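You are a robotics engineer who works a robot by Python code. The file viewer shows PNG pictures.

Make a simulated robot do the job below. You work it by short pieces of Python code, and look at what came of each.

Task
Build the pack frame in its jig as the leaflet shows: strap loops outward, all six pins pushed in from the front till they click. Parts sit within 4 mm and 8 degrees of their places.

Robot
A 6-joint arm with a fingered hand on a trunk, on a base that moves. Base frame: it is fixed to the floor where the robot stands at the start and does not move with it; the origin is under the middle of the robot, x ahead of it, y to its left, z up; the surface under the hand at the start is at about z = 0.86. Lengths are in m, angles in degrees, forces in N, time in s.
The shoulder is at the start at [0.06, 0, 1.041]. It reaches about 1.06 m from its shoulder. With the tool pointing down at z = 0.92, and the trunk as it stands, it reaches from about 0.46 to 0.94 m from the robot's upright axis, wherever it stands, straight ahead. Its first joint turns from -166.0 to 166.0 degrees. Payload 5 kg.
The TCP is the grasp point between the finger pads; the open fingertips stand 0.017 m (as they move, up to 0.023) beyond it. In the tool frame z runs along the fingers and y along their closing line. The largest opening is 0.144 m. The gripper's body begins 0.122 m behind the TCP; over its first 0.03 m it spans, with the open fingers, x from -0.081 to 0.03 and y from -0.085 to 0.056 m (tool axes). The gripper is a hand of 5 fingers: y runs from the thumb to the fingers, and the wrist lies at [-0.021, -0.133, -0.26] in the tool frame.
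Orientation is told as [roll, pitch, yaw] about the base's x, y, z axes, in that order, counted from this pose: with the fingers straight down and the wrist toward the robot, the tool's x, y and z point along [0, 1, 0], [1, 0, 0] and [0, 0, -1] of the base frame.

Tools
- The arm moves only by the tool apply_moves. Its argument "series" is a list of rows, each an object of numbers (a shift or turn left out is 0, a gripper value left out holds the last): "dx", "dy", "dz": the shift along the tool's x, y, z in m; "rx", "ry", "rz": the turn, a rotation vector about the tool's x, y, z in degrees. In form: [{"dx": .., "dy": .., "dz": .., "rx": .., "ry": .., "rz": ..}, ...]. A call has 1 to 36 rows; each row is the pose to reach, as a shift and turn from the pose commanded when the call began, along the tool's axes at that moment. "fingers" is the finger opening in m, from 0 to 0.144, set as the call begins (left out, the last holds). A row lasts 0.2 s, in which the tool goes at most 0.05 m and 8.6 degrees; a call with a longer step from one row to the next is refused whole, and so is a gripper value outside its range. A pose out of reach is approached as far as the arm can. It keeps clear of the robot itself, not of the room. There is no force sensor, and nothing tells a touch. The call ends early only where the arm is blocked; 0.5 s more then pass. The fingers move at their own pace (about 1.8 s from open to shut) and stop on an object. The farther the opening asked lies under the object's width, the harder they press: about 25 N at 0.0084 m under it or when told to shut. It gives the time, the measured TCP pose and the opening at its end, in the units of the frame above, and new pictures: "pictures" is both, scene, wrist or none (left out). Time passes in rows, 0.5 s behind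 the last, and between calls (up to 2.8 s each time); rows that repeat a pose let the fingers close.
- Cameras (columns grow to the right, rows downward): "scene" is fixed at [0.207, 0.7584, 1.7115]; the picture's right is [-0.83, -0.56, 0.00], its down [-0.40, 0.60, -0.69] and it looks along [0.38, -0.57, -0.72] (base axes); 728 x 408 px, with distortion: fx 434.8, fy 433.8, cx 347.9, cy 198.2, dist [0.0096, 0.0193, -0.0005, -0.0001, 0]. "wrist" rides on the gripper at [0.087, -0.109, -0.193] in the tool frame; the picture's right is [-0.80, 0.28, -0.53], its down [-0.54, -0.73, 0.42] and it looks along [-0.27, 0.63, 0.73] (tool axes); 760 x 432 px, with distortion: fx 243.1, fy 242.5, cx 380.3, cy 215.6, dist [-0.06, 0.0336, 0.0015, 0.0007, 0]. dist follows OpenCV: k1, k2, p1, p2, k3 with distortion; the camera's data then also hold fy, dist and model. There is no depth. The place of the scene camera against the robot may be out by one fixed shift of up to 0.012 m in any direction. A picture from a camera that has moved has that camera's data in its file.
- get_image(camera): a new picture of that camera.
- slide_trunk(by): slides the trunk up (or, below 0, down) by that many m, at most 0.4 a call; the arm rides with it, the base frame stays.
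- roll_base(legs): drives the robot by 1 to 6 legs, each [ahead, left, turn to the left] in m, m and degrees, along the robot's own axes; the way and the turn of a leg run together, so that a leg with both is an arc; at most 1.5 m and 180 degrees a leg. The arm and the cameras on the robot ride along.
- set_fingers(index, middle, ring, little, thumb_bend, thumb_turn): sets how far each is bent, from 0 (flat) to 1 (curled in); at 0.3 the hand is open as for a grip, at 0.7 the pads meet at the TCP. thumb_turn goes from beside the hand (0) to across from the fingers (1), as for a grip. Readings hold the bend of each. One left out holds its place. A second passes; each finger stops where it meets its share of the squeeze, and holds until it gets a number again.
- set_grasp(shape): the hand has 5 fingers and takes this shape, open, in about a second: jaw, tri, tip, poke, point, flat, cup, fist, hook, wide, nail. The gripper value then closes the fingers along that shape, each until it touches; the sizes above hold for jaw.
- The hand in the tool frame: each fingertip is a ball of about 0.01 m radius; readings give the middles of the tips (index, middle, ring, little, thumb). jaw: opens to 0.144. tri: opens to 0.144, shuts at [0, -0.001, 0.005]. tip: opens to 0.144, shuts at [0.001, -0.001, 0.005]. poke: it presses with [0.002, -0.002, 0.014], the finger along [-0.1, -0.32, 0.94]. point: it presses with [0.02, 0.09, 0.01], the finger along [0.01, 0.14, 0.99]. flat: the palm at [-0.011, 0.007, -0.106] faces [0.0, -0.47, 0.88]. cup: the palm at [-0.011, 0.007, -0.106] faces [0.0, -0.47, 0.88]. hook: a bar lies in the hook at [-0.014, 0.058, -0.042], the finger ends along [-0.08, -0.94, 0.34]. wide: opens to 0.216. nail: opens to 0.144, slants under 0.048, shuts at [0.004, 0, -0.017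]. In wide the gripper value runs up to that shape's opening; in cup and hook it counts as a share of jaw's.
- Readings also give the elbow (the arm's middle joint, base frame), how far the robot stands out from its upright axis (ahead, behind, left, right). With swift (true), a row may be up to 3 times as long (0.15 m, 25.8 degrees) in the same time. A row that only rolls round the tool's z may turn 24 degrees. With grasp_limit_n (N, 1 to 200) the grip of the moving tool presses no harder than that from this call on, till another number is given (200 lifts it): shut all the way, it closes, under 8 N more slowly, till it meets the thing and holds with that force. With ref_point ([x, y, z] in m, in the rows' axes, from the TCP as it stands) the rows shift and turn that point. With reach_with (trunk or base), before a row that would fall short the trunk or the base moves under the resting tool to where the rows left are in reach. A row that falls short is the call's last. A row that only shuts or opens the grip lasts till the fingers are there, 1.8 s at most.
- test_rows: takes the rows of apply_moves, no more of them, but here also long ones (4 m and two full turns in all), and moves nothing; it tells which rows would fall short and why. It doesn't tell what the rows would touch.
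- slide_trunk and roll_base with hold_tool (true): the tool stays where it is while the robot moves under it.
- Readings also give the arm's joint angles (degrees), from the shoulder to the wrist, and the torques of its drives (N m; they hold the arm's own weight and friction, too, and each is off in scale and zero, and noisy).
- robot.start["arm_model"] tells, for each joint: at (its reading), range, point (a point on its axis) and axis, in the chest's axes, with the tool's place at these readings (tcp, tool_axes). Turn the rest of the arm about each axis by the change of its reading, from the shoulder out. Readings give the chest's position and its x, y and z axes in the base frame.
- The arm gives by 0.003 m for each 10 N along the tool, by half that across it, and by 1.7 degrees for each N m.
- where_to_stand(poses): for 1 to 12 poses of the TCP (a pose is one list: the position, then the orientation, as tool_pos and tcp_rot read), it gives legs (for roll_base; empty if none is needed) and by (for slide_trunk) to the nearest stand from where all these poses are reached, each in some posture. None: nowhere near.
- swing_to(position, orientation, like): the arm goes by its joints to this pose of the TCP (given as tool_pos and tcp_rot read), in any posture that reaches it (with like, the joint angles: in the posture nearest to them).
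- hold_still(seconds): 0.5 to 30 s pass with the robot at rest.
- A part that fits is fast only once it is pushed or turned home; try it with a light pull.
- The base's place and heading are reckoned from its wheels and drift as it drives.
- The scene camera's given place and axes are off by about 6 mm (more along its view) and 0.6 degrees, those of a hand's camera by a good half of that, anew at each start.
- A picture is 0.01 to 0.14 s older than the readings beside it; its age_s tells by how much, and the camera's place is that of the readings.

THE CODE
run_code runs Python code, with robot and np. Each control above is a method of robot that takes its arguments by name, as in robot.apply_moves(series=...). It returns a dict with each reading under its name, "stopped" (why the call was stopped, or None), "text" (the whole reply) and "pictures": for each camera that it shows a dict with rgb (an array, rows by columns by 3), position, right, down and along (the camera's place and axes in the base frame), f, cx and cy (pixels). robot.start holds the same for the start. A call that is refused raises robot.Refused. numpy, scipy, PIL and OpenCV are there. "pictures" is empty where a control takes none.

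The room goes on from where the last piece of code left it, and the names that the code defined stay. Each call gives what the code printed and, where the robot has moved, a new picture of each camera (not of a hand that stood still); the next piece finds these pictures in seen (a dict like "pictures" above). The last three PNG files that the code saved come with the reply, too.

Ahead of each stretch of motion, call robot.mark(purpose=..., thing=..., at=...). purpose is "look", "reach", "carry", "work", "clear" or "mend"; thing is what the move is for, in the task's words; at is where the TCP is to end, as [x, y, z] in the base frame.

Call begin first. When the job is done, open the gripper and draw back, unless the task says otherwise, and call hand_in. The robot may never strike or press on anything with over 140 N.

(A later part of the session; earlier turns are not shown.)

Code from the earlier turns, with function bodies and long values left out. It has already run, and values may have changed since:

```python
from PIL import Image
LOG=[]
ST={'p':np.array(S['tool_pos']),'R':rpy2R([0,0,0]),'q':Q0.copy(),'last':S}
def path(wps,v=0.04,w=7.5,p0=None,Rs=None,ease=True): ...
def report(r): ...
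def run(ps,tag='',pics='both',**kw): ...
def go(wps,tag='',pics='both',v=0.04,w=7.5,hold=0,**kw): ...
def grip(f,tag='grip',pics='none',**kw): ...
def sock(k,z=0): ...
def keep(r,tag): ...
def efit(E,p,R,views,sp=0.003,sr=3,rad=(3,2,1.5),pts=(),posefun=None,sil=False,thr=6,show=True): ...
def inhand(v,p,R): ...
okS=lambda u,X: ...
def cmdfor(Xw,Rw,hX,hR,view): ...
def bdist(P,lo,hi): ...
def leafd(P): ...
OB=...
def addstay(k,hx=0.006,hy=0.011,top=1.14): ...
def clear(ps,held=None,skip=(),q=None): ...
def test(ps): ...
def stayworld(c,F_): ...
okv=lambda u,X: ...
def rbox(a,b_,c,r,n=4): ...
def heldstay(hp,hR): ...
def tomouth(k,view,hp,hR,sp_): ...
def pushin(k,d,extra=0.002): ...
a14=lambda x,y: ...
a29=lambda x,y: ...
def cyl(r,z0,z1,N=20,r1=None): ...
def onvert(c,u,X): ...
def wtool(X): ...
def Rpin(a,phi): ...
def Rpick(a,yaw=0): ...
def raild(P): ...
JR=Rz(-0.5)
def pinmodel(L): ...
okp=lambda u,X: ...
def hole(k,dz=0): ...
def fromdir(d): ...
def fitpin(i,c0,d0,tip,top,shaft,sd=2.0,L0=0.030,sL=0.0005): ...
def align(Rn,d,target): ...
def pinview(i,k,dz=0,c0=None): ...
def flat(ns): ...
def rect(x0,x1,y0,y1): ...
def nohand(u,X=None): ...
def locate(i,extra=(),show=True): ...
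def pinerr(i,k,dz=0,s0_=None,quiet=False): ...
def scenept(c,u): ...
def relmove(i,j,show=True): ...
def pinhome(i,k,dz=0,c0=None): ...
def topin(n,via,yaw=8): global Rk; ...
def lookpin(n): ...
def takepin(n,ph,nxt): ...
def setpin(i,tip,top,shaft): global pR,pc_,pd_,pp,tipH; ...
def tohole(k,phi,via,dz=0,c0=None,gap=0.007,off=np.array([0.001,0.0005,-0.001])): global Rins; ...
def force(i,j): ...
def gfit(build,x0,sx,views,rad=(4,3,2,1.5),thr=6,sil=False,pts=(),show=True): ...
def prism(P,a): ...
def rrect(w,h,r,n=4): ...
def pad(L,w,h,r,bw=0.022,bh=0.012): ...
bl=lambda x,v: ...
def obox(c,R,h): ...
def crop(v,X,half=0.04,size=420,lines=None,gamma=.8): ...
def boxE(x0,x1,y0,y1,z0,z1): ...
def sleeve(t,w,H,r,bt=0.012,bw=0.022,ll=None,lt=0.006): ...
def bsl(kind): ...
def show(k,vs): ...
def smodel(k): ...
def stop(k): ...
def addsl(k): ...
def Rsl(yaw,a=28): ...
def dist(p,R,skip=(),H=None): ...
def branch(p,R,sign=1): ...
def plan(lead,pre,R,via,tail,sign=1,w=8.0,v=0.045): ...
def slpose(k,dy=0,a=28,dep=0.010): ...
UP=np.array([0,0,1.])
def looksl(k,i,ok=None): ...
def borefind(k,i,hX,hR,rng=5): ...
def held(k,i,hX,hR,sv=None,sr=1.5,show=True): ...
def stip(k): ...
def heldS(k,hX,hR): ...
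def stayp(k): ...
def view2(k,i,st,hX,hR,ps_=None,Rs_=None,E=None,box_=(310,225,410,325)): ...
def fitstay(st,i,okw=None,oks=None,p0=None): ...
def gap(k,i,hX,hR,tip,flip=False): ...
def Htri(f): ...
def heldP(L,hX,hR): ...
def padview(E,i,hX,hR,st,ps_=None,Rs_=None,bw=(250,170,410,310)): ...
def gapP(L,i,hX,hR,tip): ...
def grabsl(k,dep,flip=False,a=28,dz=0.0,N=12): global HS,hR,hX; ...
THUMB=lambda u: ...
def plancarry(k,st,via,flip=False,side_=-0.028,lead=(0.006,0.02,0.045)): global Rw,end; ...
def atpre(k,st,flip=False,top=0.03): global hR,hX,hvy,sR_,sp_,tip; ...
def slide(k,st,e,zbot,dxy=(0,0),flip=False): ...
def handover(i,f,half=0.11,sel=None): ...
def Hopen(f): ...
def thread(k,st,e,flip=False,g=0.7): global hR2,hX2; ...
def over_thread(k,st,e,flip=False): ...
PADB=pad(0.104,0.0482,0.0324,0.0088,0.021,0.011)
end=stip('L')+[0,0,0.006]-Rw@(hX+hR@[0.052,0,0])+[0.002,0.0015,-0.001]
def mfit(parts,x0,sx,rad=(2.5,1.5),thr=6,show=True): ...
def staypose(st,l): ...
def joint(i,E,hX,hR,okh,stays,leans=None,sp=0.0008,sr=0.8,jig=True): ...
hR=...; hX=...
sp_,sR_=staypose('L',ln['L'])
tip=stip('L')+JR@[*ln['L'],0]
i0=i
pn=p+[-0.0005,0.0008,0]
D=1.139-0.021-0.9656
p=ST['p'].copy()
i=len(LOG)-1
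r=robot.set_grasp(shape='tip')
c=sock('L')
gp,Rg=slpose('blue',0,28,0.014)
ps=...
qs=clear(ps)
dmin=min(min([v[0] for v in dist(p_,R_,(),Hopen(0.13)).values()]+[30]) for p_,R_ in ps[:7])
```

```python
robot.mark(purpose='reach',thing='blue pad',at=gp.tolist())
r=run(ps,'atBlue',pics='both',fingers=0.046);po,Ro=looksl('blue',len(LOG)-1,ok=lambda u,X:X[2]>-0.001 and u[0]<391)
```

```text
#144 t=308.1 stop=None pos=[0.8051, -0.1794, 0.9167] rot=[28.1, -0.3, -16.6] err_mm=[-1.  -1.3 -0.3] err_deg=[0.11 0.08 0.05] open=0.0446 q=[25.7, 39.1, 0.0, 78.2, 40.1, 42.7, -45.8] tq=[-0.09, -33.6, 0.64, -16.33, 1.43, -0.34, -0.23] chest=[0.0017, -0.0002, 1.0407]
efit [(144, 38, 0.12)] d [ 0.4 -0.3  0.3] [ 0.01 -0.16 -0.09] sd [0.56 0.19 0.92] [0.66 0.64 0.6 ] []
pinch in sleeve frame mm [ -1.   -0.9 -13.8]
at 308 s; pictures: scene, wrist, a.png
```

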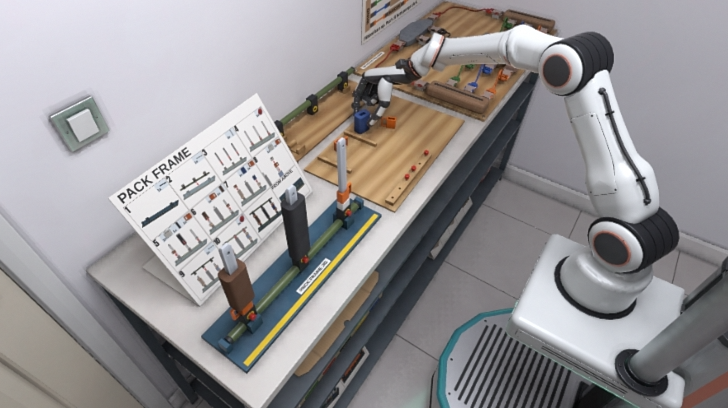

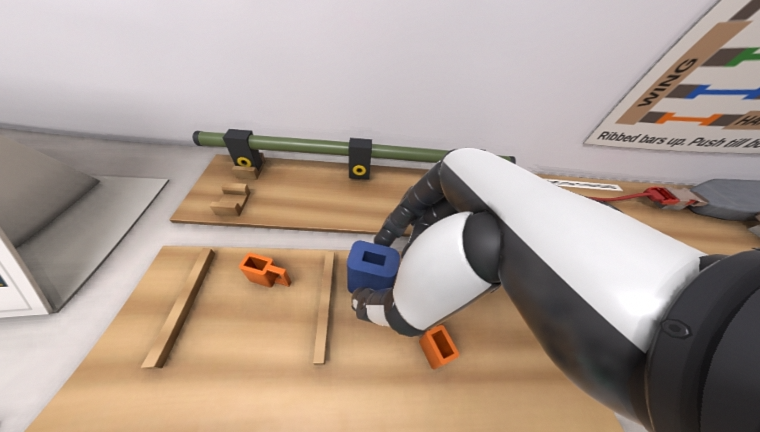

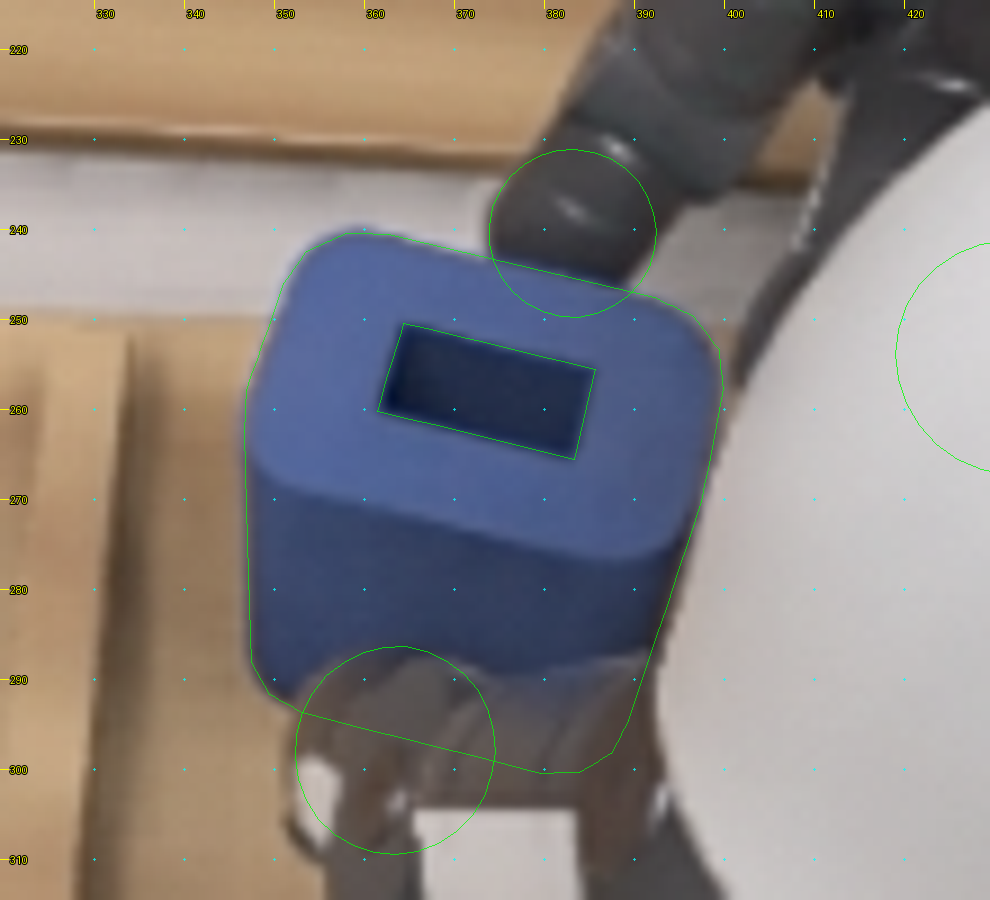

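```python
hvy=264;grabsl('blue',0.014,False,28,N=15)
r=LOG[-1]['r'];Image.open('a.png').save('b.png')
if 0.026<r['opening']<0.034:
    ps=plancarry('blue','R',[ST['p']+[-0.01,0.01,0.24],[0.66,0.0,1.21]],False,side_=-0.038)
    if ps:
        robot.mark(purpose='carry',thing='blue pad',at=end.tolist())
        r=run(ps,'preBlue',pics='both');i=len(LOG)-1;hX,hR=held('blue',i,hX,hR)
        hX,hR,ln=joint(i,smodel('blue'),hX,hR,(lambda u,X:not THUMB(u),None),{'R':(lambda u,X:X[0]<0.0 and u[0]<349,lambda u,X:-0.114<X[0]<0.02)},{'R':(0.002,0.001)},sr=1.2)
        sp_,sR_=staypose('R',ln['R']);tip=stip('R')+JR@[*ln['R'],0];e=gap('blue',i,hX,hR,tip);view2('blue',i,'R',hX,hR,sp_,sR_)
```

```text
#145 t=310.2 stop=None pos=[0.8052, -0.1794, 0.9168] rot=[28.1, -0.3, -16.6] err_mm=[-0.9 -1.3 -0.2] err_deg=[0.11 0.08 0.05] open=0.0273 q=[25.7, 39.1, 0.0, 78.2, 40.1, 42.7, -45.8] tq=[-0.4, -33.81, 0.57, -16.69, 1.42, -0.25, -0.25] chest=[0.0017, -0.0002, 1.0407]
[0.0007, 0.0225, 0.0048] [0.0003, -0.0256, 0.0041]
efit [(145, 49, 0.15)] d [-0.   0.  -0.2] [-1.14  0.19 -0.45] sd [0.25 0.34 0.55] [0.59 0.57 0.98] []
shift [-1.    0.75] pinch in sleeve mm [  0.7  -0.7 -14.2] tilt vs nominal [ 0.1 -1.2 -0.1]
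rows 17 ikerr 0.0 qend [ -0.  -3.   0.  95.  10.  58. -11.] maxstep 5.0 clear(d,row,sphere) {'table': (0.009, 0, 28), 'tray': (0.004, 0, 28), 'stayR': (0.014, 16, 28), 'or3': (0.039, 0, 28), 'wh2': (0.029, 0, 28), 'ribs': (0.026, 0, 28)}
every row is in reach
#146 t=314.5 stop=None pos=[0.6325, 0.1312, 1.1965] rot=[27.9, 1.0, -4.7] err_mm=[-2.  -0.6  0.9] err_deg=[ 0.09  0.18 -0.22] open=0.0273 q=[-0.1, -3.0, 0.0, 95.5, 9.8, 57.9, -10.9] tq=[0.11, -18.06, 0.99, -17.9, 1.1, -1.51, -0.15] chest=[0.0008, 0.0006, 1.0408]
efit [(146, 49, 0.1)] d [ 0.  -0.  -0.1] [-0.41  0.43 -0.11] sd [0.24 0.34 0.55] [0.48 0.57 0.96] []
shift [0. 0.] pinch in sleeve mm [  0.6  -0.7 -14.3] tilt vs nominal [ 0.5 -1.7 -0.2]
mfit [(146, 49, 0.1), ('S146', 35, 0.17), (146, 192, 0.15), (146, 22, 0.24), ('S146', 27, 0.12)] 
  x/sx [ 0.2  0.  -1.2 -0.5 -0.1  0.3 -0.1  0.2  0.4 -0.   0.1 -0.   0.4  0.7]
  leans mm {'R': [2.8, 1.5]}
bore-tip mm [ -2.4 -39.2   6.3] turn [ 0.4 -0.3 -0.3]
at 315 s; pictures: scene, wrist, b.png, a.png
```

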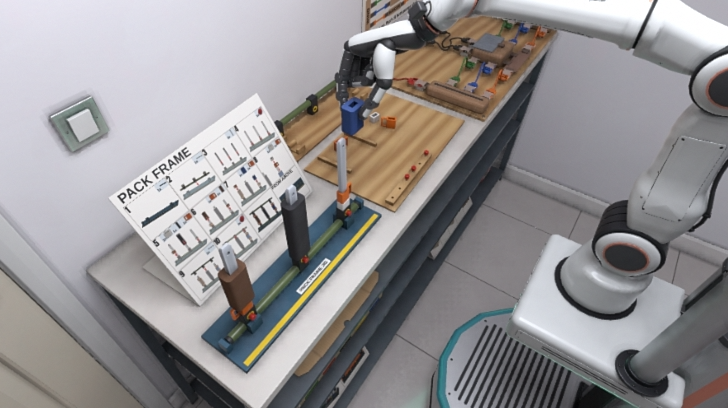

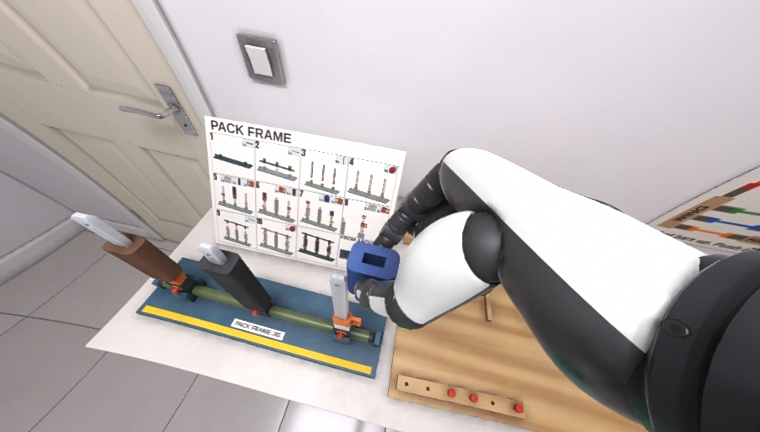

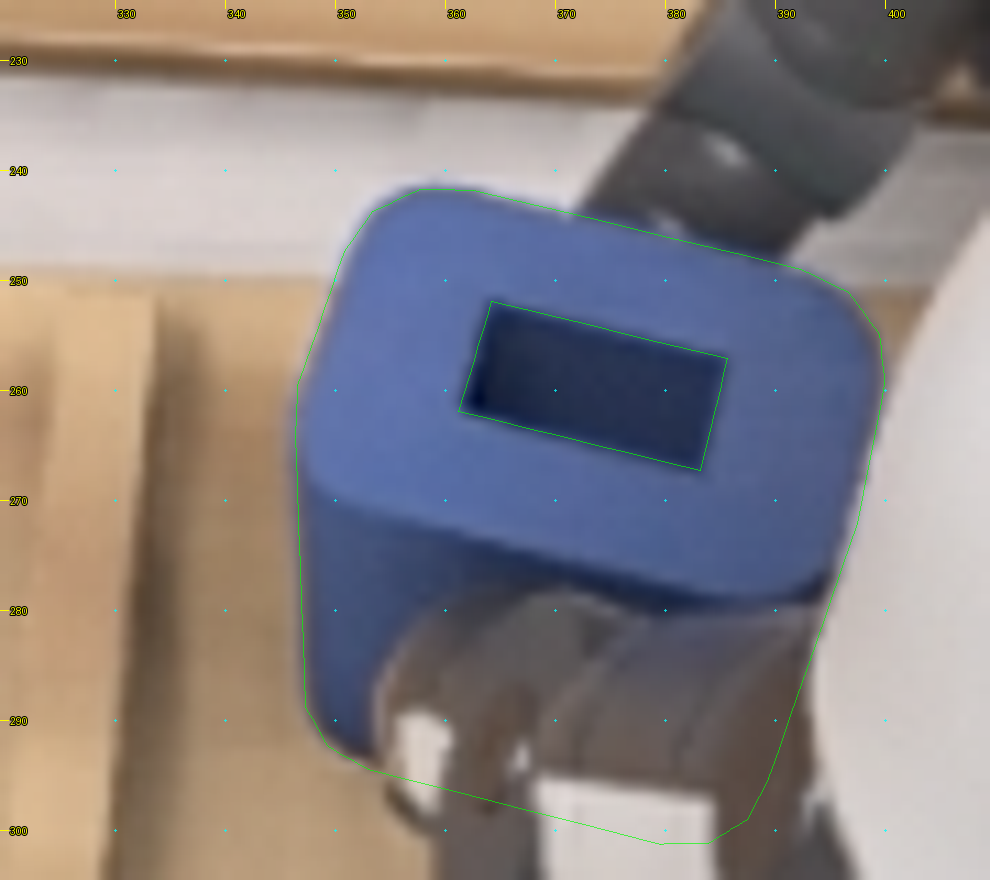

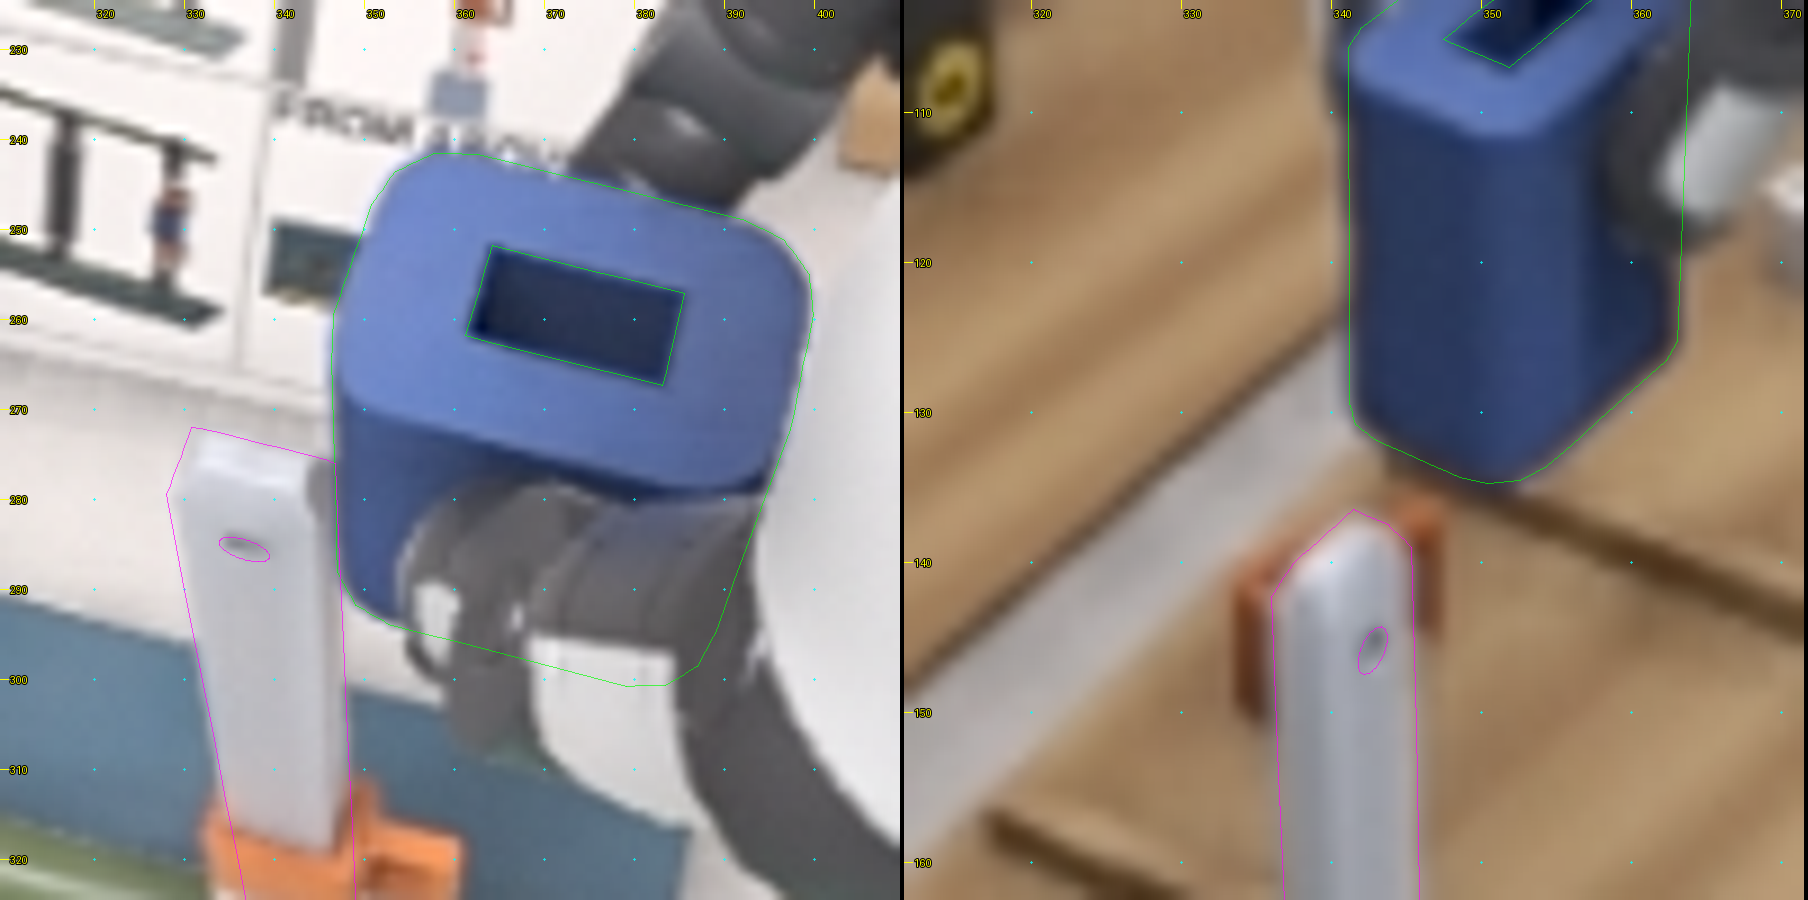

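```python
e=over_thread('blue','R',e)
if e is not None:
    Image.open('a.png').save('b.png')
    dxy=(sock('R')-tip)[:2]*0.55-0.7*(JR@e)[:2];print(dxy)
    e=slide('blue','R',e,0.9336+0.054,dxy)
```

```text
#147 t=315.8 stop=None pos=[0.6355, 0.17, 1.1915] rot=[27.8, 1.0, -4.7] err_mm=[-1.8 -1.   0.2] err_deg=[-0.01  0.19 -0.22] open=0.0273 q=[-5.2, -2.4, 0.0, 95.2, 6.8, 55.1, -4.0] tq=[0.43, -19.43, 0.33, -17.56, 0.89, -1.84, -0.23] chest=[0.0008, 0.0007, 1.0408]
bore-tip mm [-0.9 -0.9  3.3] turn [ 0.4 -0.3 -0.3]
#148 t=317.3 stop=None pos=[0.6359, 0.1706, 1.1718] rot=[27.9, 1.0, -4.7] err_mm=[-2.  -1.   0.8] err_deg=[ 0.09  0.18 -0.22] open=0.0273 q=[-5.3, -2.3, 0.0, 98.0, 8.7, 51.9, -4.5] tq=[-0.41, -18.94, 1.0, -17.79, 0.88, -1.86, -0.13] chest=[0.0008, 0.0007, 1.0408]
F [ 0.7  0.9 -0.8]
efit [(148, 49, 0.09)] d [ 0.  -0.1 -0.1] [ 0.06 -0.2  -0.14] sd [0.26 0.34 0.55] [0.47 0.53 0.94] []
shift [0. 0.] pinch in sleeve mm [  0.5  -0.7 -14.1] tilt vs nominal [ 0.4 -1.7 -0.1]
bore-tip mm [  0.1  -0.2 -17.1] turn [ 0.3 -0.3 -0.1]
[-0.0016 -0.0007]
rows 9 ikerr 0.0 qend [ -5.   1.   0. 113.  27.  32. -14.] maxstep 3.0 clear(d,row,sphere) {'stackR': (0.033, 8, 6)}
every row is in reach
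#149 t=319.5 stop=None pos=[0.6349, 0.1689, 1.036] rot=[27.9, 1.0, -4.7] err_mm=[-1.4 -2.1 -1. ] err_deg=[ 0.09  0.18 -0.22] open=0.0273 q=[-5.1, 1.1, 0.0, 113.4, 26.8, 32.5, -14.6] tq=[-0.03, -19.15, 0.15, -16.89, 0.8, -1.64, -0.24] chest=[0.0008, 0.0007, 1.0408]
bore-tip mm [ 1.6 -0.1 -1.2] turn [ 0.5 -0.3 -0.2]
at 320 s; pictures: scene, wrist, b.png, a.png
```

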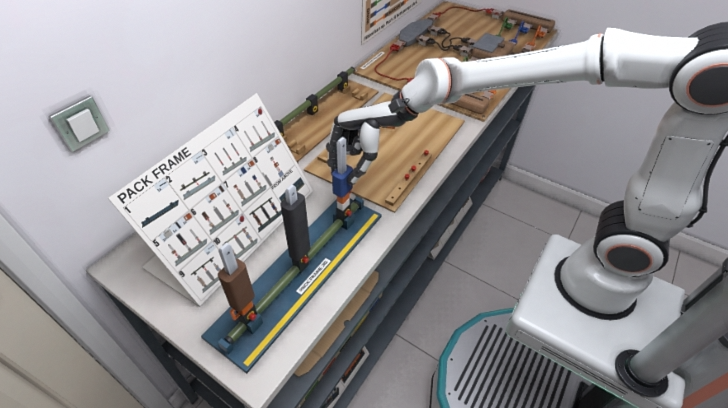

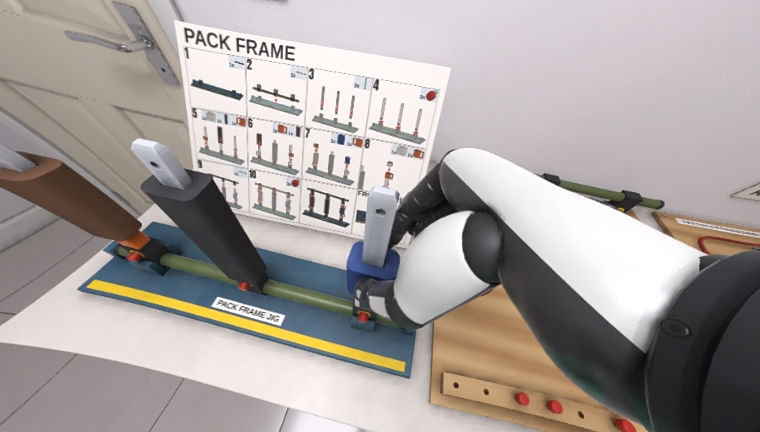

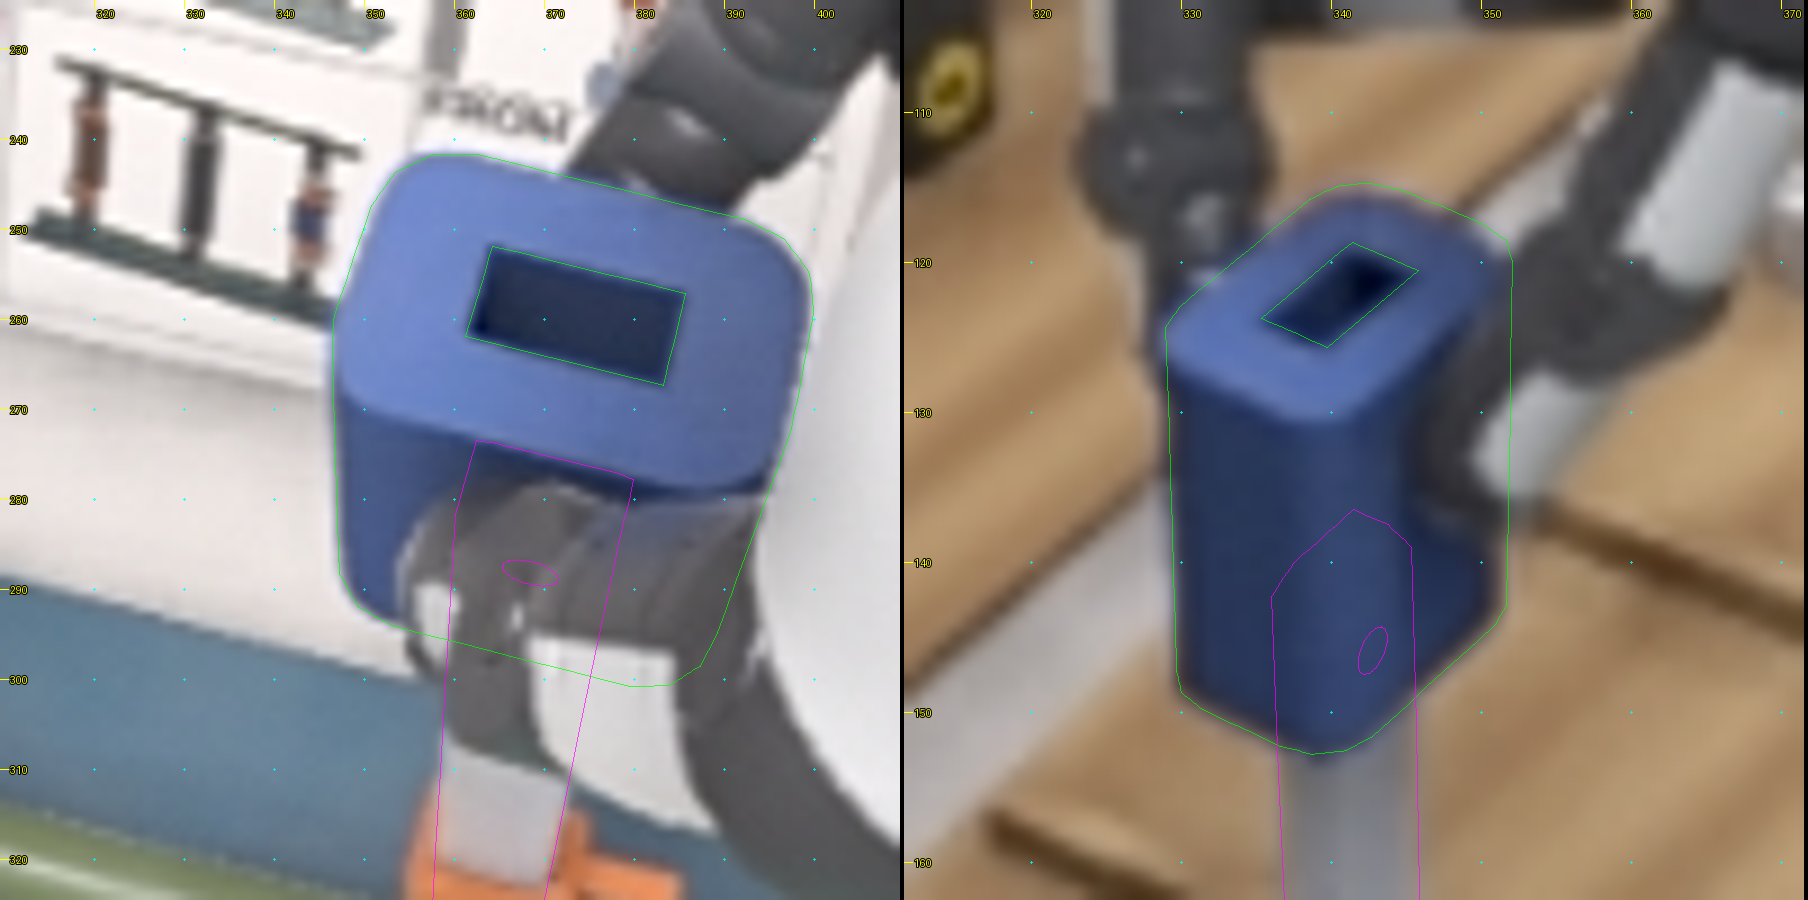

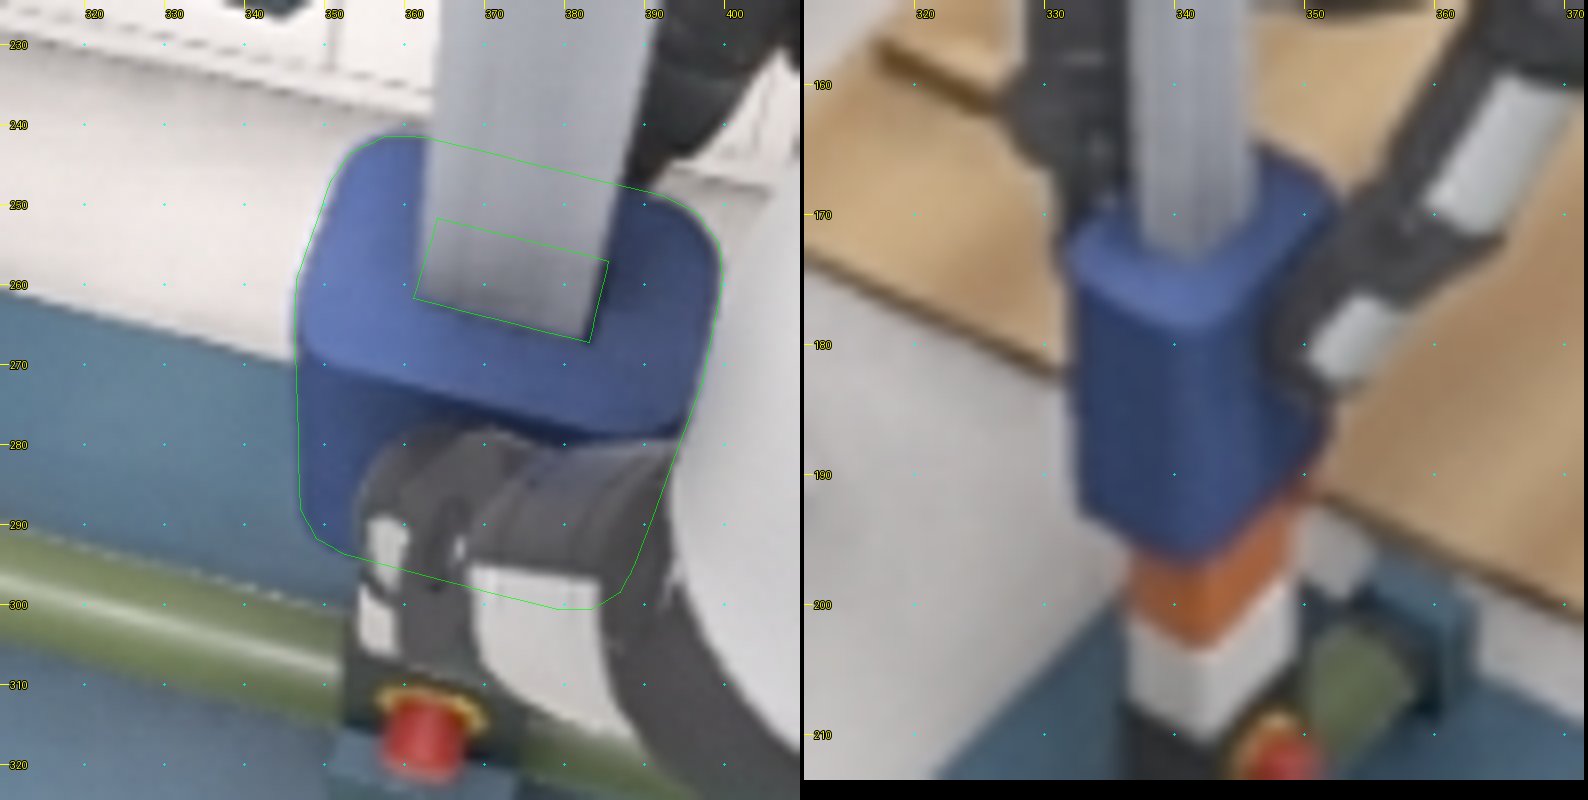

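```python
c=sock('R');OB['padR']=obox(c+[0,0,0.071+0.03],JR,[0.0165,0.0245,0.03])
p=ST['p'].copy();robot.mark(purpose='clear',thing='blue pad',at=(p+[0,-0.04,0.035]).tolist())
grip(0.044,'relBlue')
HS=Hopen(0.044);gp,Rg=slpose('or3',0,28,0.010)
ps=plan([(p+d,ST['R']) for d in np.array([(0,-0.004,0.007),(0,-0.018,0.022),(0.003,-0.047,0.036)])],gp+0.045*UP,Rg,[[0.66,0.02,1.09],gp+[0,0.02,0.16]],[(gp+UP*d,Rg) for d in(0.027,0.013,0.004,0)])
qs=clear(ps[1:]);print(dist(gp,Rg,('tray','table'),HS))
if test(ps):
    robot.mark(purpose='reach',thing='orange strap loop',at=gp.tolist())
    r=run(ps,'atO3',pics='both');po,Ro=looksl('or3',len(LOG)-1,ok=lambda u,X:X[2]>-0.001 and u[0]<391)
```

```text
#150 t=321.0 stop=None pos=[0.6349, 0.1689, 1.036] rot=[27.9, 1.0, -4.7] err_mm=[-1.4 -2.1 -1. ] err_deg=[ 0.09  0.18 -0.22] open=0.0436 q=[-5.1, 1.0, 0.0, 113.4, 26.8, 32.4, -14.6] tq=[-0.15, -19.92, 0.38, -17.07, 0.8, -1.43, -0.19] chest=[0.0008, 0.0007, 1.0408]
   tips [0.0005, 0.0319, 0.0065] [-0.0127, -0.0047, -0.0711] [0.0003, -0.0328, 0.0043]
rows 17 ikerr 0.0 qend [ 18.  25.   0. 105. -71.  17. 116.] maxstep 15.0 clear(d,row,sphere) {'table': (0.014, 16, 6), 'tray': (0.008, 16, 6), 'stayR': (0.014, 0, 1), 'or3': (0.012, 14, 1), 'wh2': (0.031, 15, 0), 'stackR': (0.056, 0, 6), 'padR': (0.005, 0, 1)}
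{'or3': (12, 1)}
every row is in reach
#151 t=325.5 stop=None pos=[0.7345, -0.2437, 0.8938] rot=[27.8, -0.3, -69.3] err_mm=[-0.9 -2.6  0.8] err_deg=[0.03 0.24 0.07] open=0.0437 q=[18.5, 24.4, 0.0, 105.6, -70.5, 17.1, 115.9] tq=[-0.17, -27.07, 0.65, -15.47, -0.68, -0.64, -0.23] chest=[0.0022, -0.0001, 1.0416]
efit [(151, 43, 0.15)] d [ 0.3 -0.1  0.6] [-0.09 -0.11 -0.09] sd [0.31 0.48 0.96] [0.67 0.65 0.52] []
pinch in sleeve frame mm [ 1.4 -1.8 -9.9]
at 326 s; pictures: scene, wrist, a.png
```

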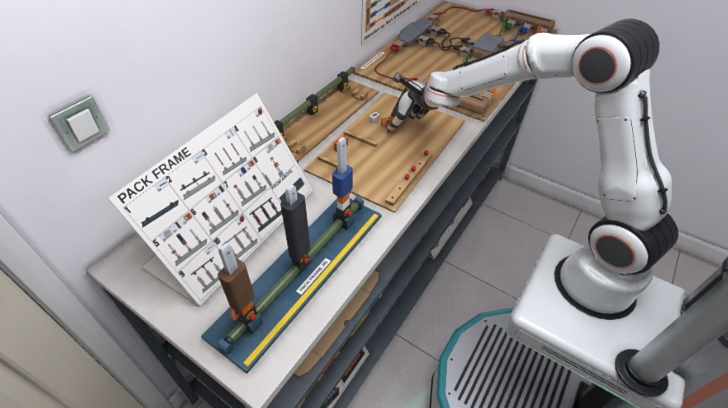

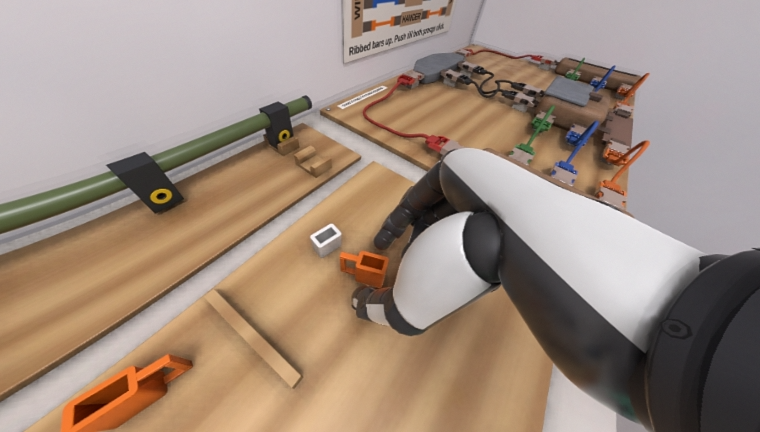

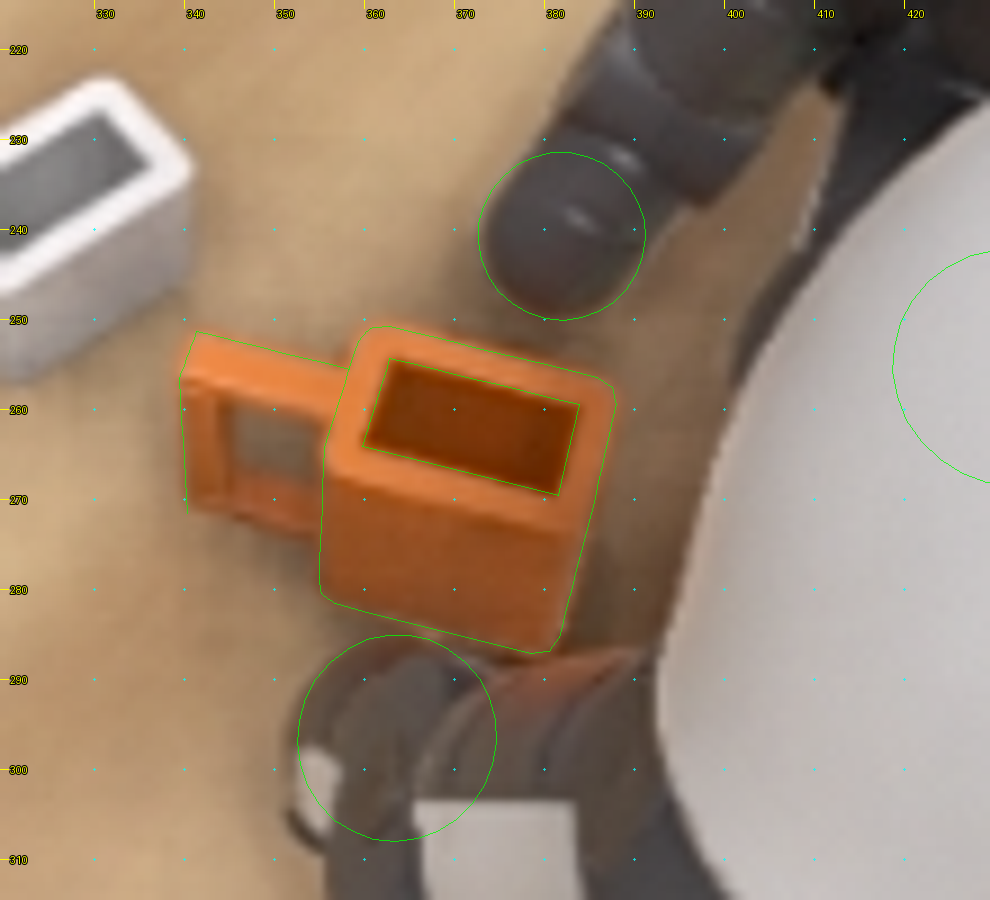

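```python
hvy=260;grabsl('or3',0.010,False,28)
r=LOG[-1]['r'];Image.open('a.png').save('b.png')
def atpre2(k,st,flip=False,lean=(0,0.001),top=-0.085):
    global hX,hR,tip,sp_,sR_,hvy,ln
    i=len(LOG)-1;hvy=wtool(hX)[0][1];hX,hR=held(k,i,hX,hR)
    hX,hR,ln=joint(i,smodel(k),hX,hR,(lambda u,X:not THUMB(u),lambda u,X:X[2]>-0.001 or X[1]*(-1 if flip else 1)>0.008),{st:(lambda u,X:X[0]<top and u[0]<353 and u[1]>hvy+12,lambda u,X:-0.114<X[0]<top)},{st:lean},sr=1.2)
    sp_,sR_=staypose(st,ln[st]);tip=stip(st)+JR@[*ln[st],0];e=gap(k,i,hX,hR,tip,flip);view2(k,i,st,hX,hR,sp_,sR_);return e
if 0.013<r['opening']<0.02:
    p=ST['p'];ps=plancarry('or3','L',[p+[-0.02,0.02,0.25],[0.61,0.15,1.27],[0.63,0.38,1.2]])
    if ps:
        robot.mark(purpose='carry',thing='orange strap loop',at=end.tolist())
        r=run(ps,'preO3',pics='both');e=atpre2('or3','L',False,(-0.001,0.001),-0.06)
```

```text
#152 t=328.0 stop=None pos=[0.7345, -0.2437, 0.8938] rot=[27.8, -0.3, -69.3] err_mm=[-0.9 -2.6  0.8] err_deg=[0.03 0.24 0.07] open=0.0125 q=[18.5, 24.4, 0.0, 105.6, -70.5, 17.2, 115.9] tq=[-0.05, -27.27, 0.52, -15.52, -0.93, -0.65, -0.2] chest=[0.0022, -0.0001, 1.0416]
[0.0021, 0.0136, 0.0061] [-0.0003, -0.021, 0.0041]
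efit [(152, 50, 0.15)] d [ 0.1 -0.  -0.3] [-0.17  0.16 -1.03] sd [0.26 0.33 0.55] [1.08 0.88 0.91] []
shift [-2.75  2.  ] pinch in sleeve mm [  2.7  -2.1 -10.3] tilt vs nominal [ 0.1 -0.6  0.8]
at 328 s; pictures: scene, wrist, a.png, b.png
```

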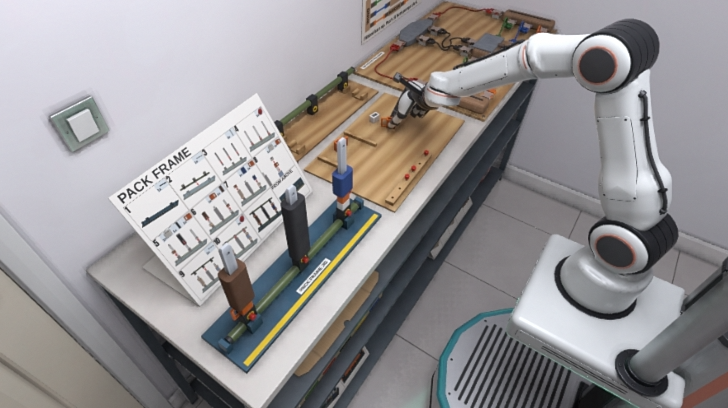

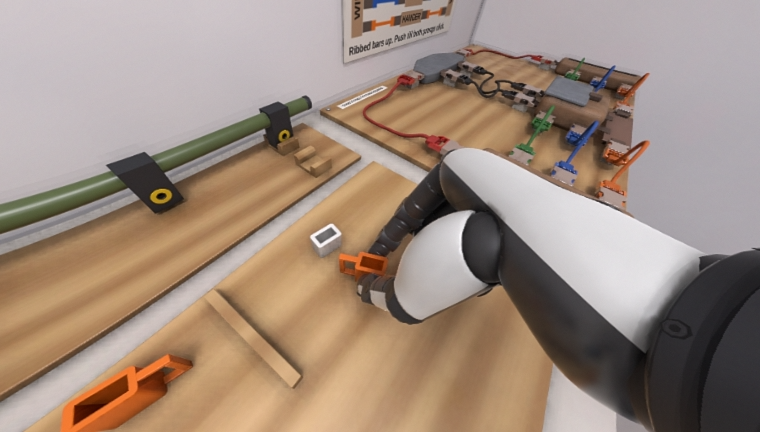

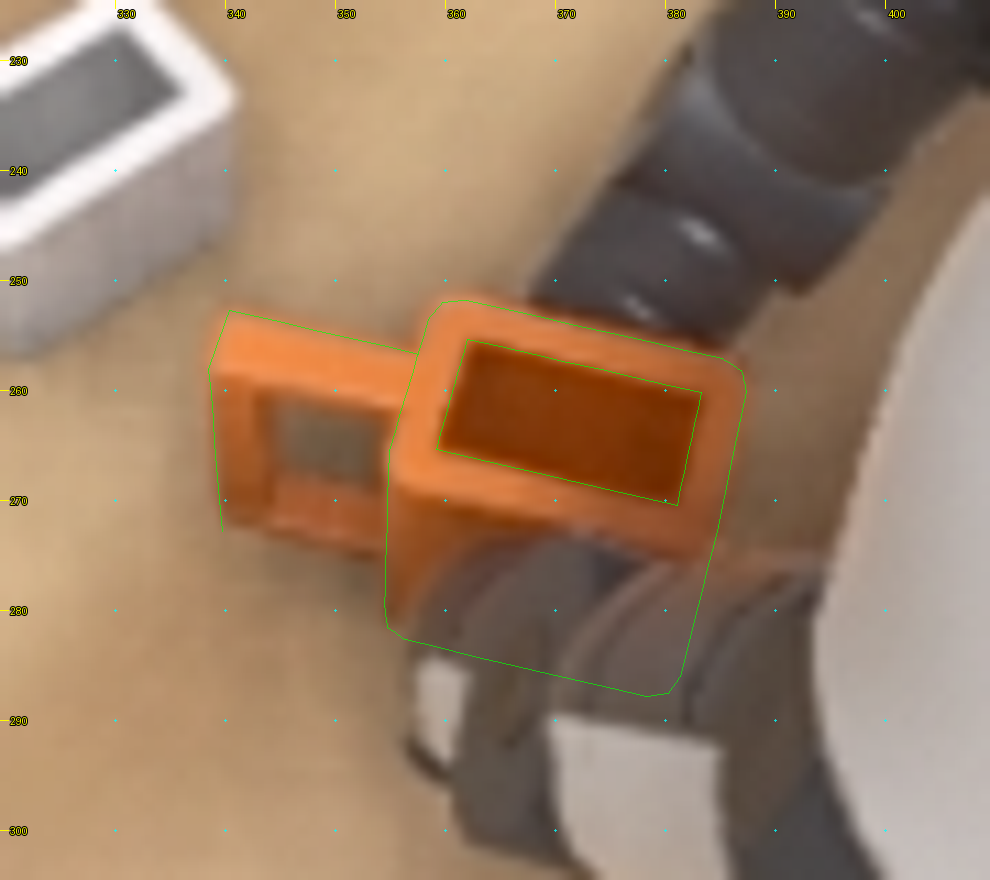

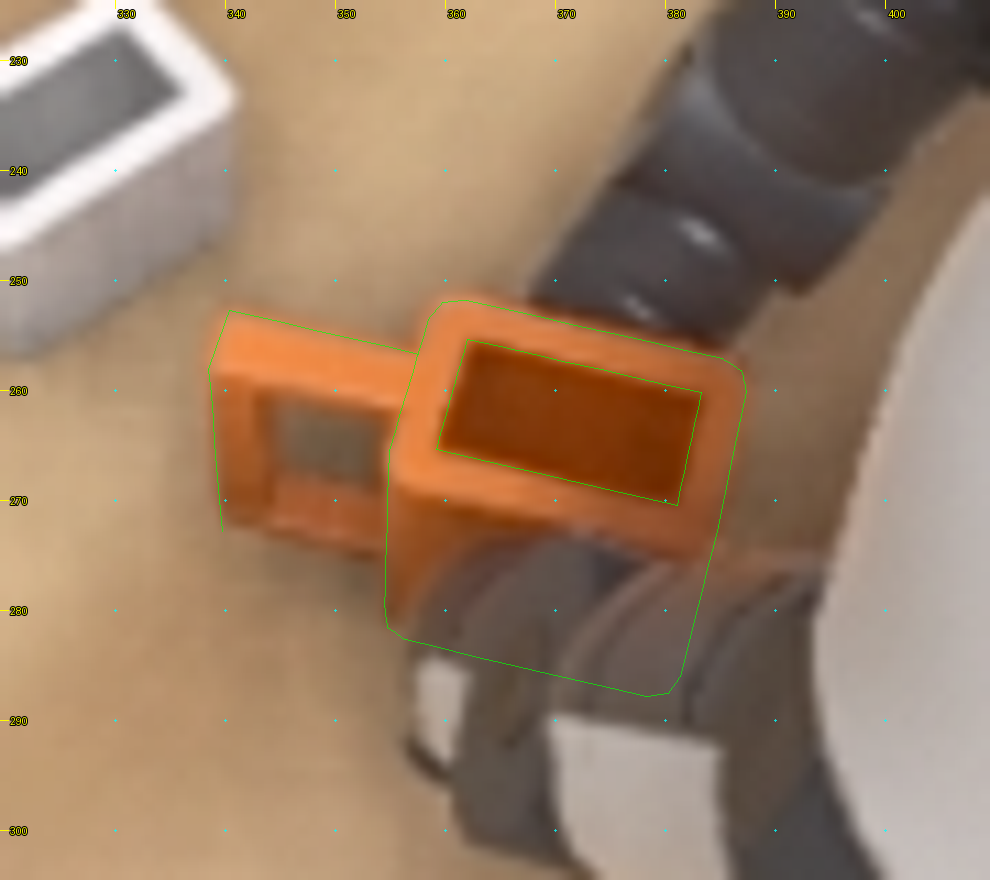

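```python
p=ST['p'];ps=plancarry('or3','L',[p+[-0.02,0.02,0.25],[0.61,0.15,1.27],[0.63,0.38,1.2]])
if ps:
    robot.mark(purpose='carry',thing='orange strap loop',at=end.tolist())
    r=run(ps,'preO3',pics='both');e=atpre2('or3','L',False,(-0.001,0.001),-0.06)
```

```text
rows 25 ikerr 0.0 qend [-39.  18.   0.  74. -27.  52.  46.] maxstep 9.0 clear(d,row,sphere) {'table': (0.01, 0, 28), 'tray': (0.004, 0, 28), 'stayL': (0.003, 23, 31), 'stayM': (0.031, 19, 28), 'stayR': (0.035, 14, 28), 'wh2': (0.023, 0, 31)}
every row is in reach
#153 t=334.0 stop=None pos=[0.6376, 0.4798, 1.1723] rot=[27.9, 0.4, -5.4] err_mm=[-1.8 -0.5  0.9] err_deg=[0.06 0.17 0.05] open=0.0124 q=[-39.1, 17.7, 0.0, 74.0, -26.2, 52.3, 45.6] tq=[0.49, -27.33, 0.75, -17.55, -0.68, -2.52, -0.21] chest=[0.0012, 0.0016, 1.0407]
efit [(153, 49, 0.13)] d [ 0.1 -0.1 -0.1] [-0.74  0.75  0.74] sd [0.26 0.34 0.56] [1.08 0.82 0.9 ] []
shift [-0.25 -0.5 ] pinch in sleeve mm [  2.3  -2.6 -10.4] tilt vs nominal [ 0.8 -1.  -0.2]
mfit [(153, 49, 0.12), ('S153', 30, 0.19), (153, 230, 0.12), (153, 8, 0.09), ('S153', 11, 0.11)] 
  x/sx [-0.4 -0.4 -0.7 -0.7 -0.6  0.4  0.  -0.1  0.  -0.2 -0.   0.2 -0.1 -0.9]
  leans mm {'L': [-1.2, 0.3]}
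bore-tip mm [  0.4 -27.7   6.5] turn [ 0.6 -0.4 -1.3]
at 334 s; pictures: scene, wrist, a.png
```

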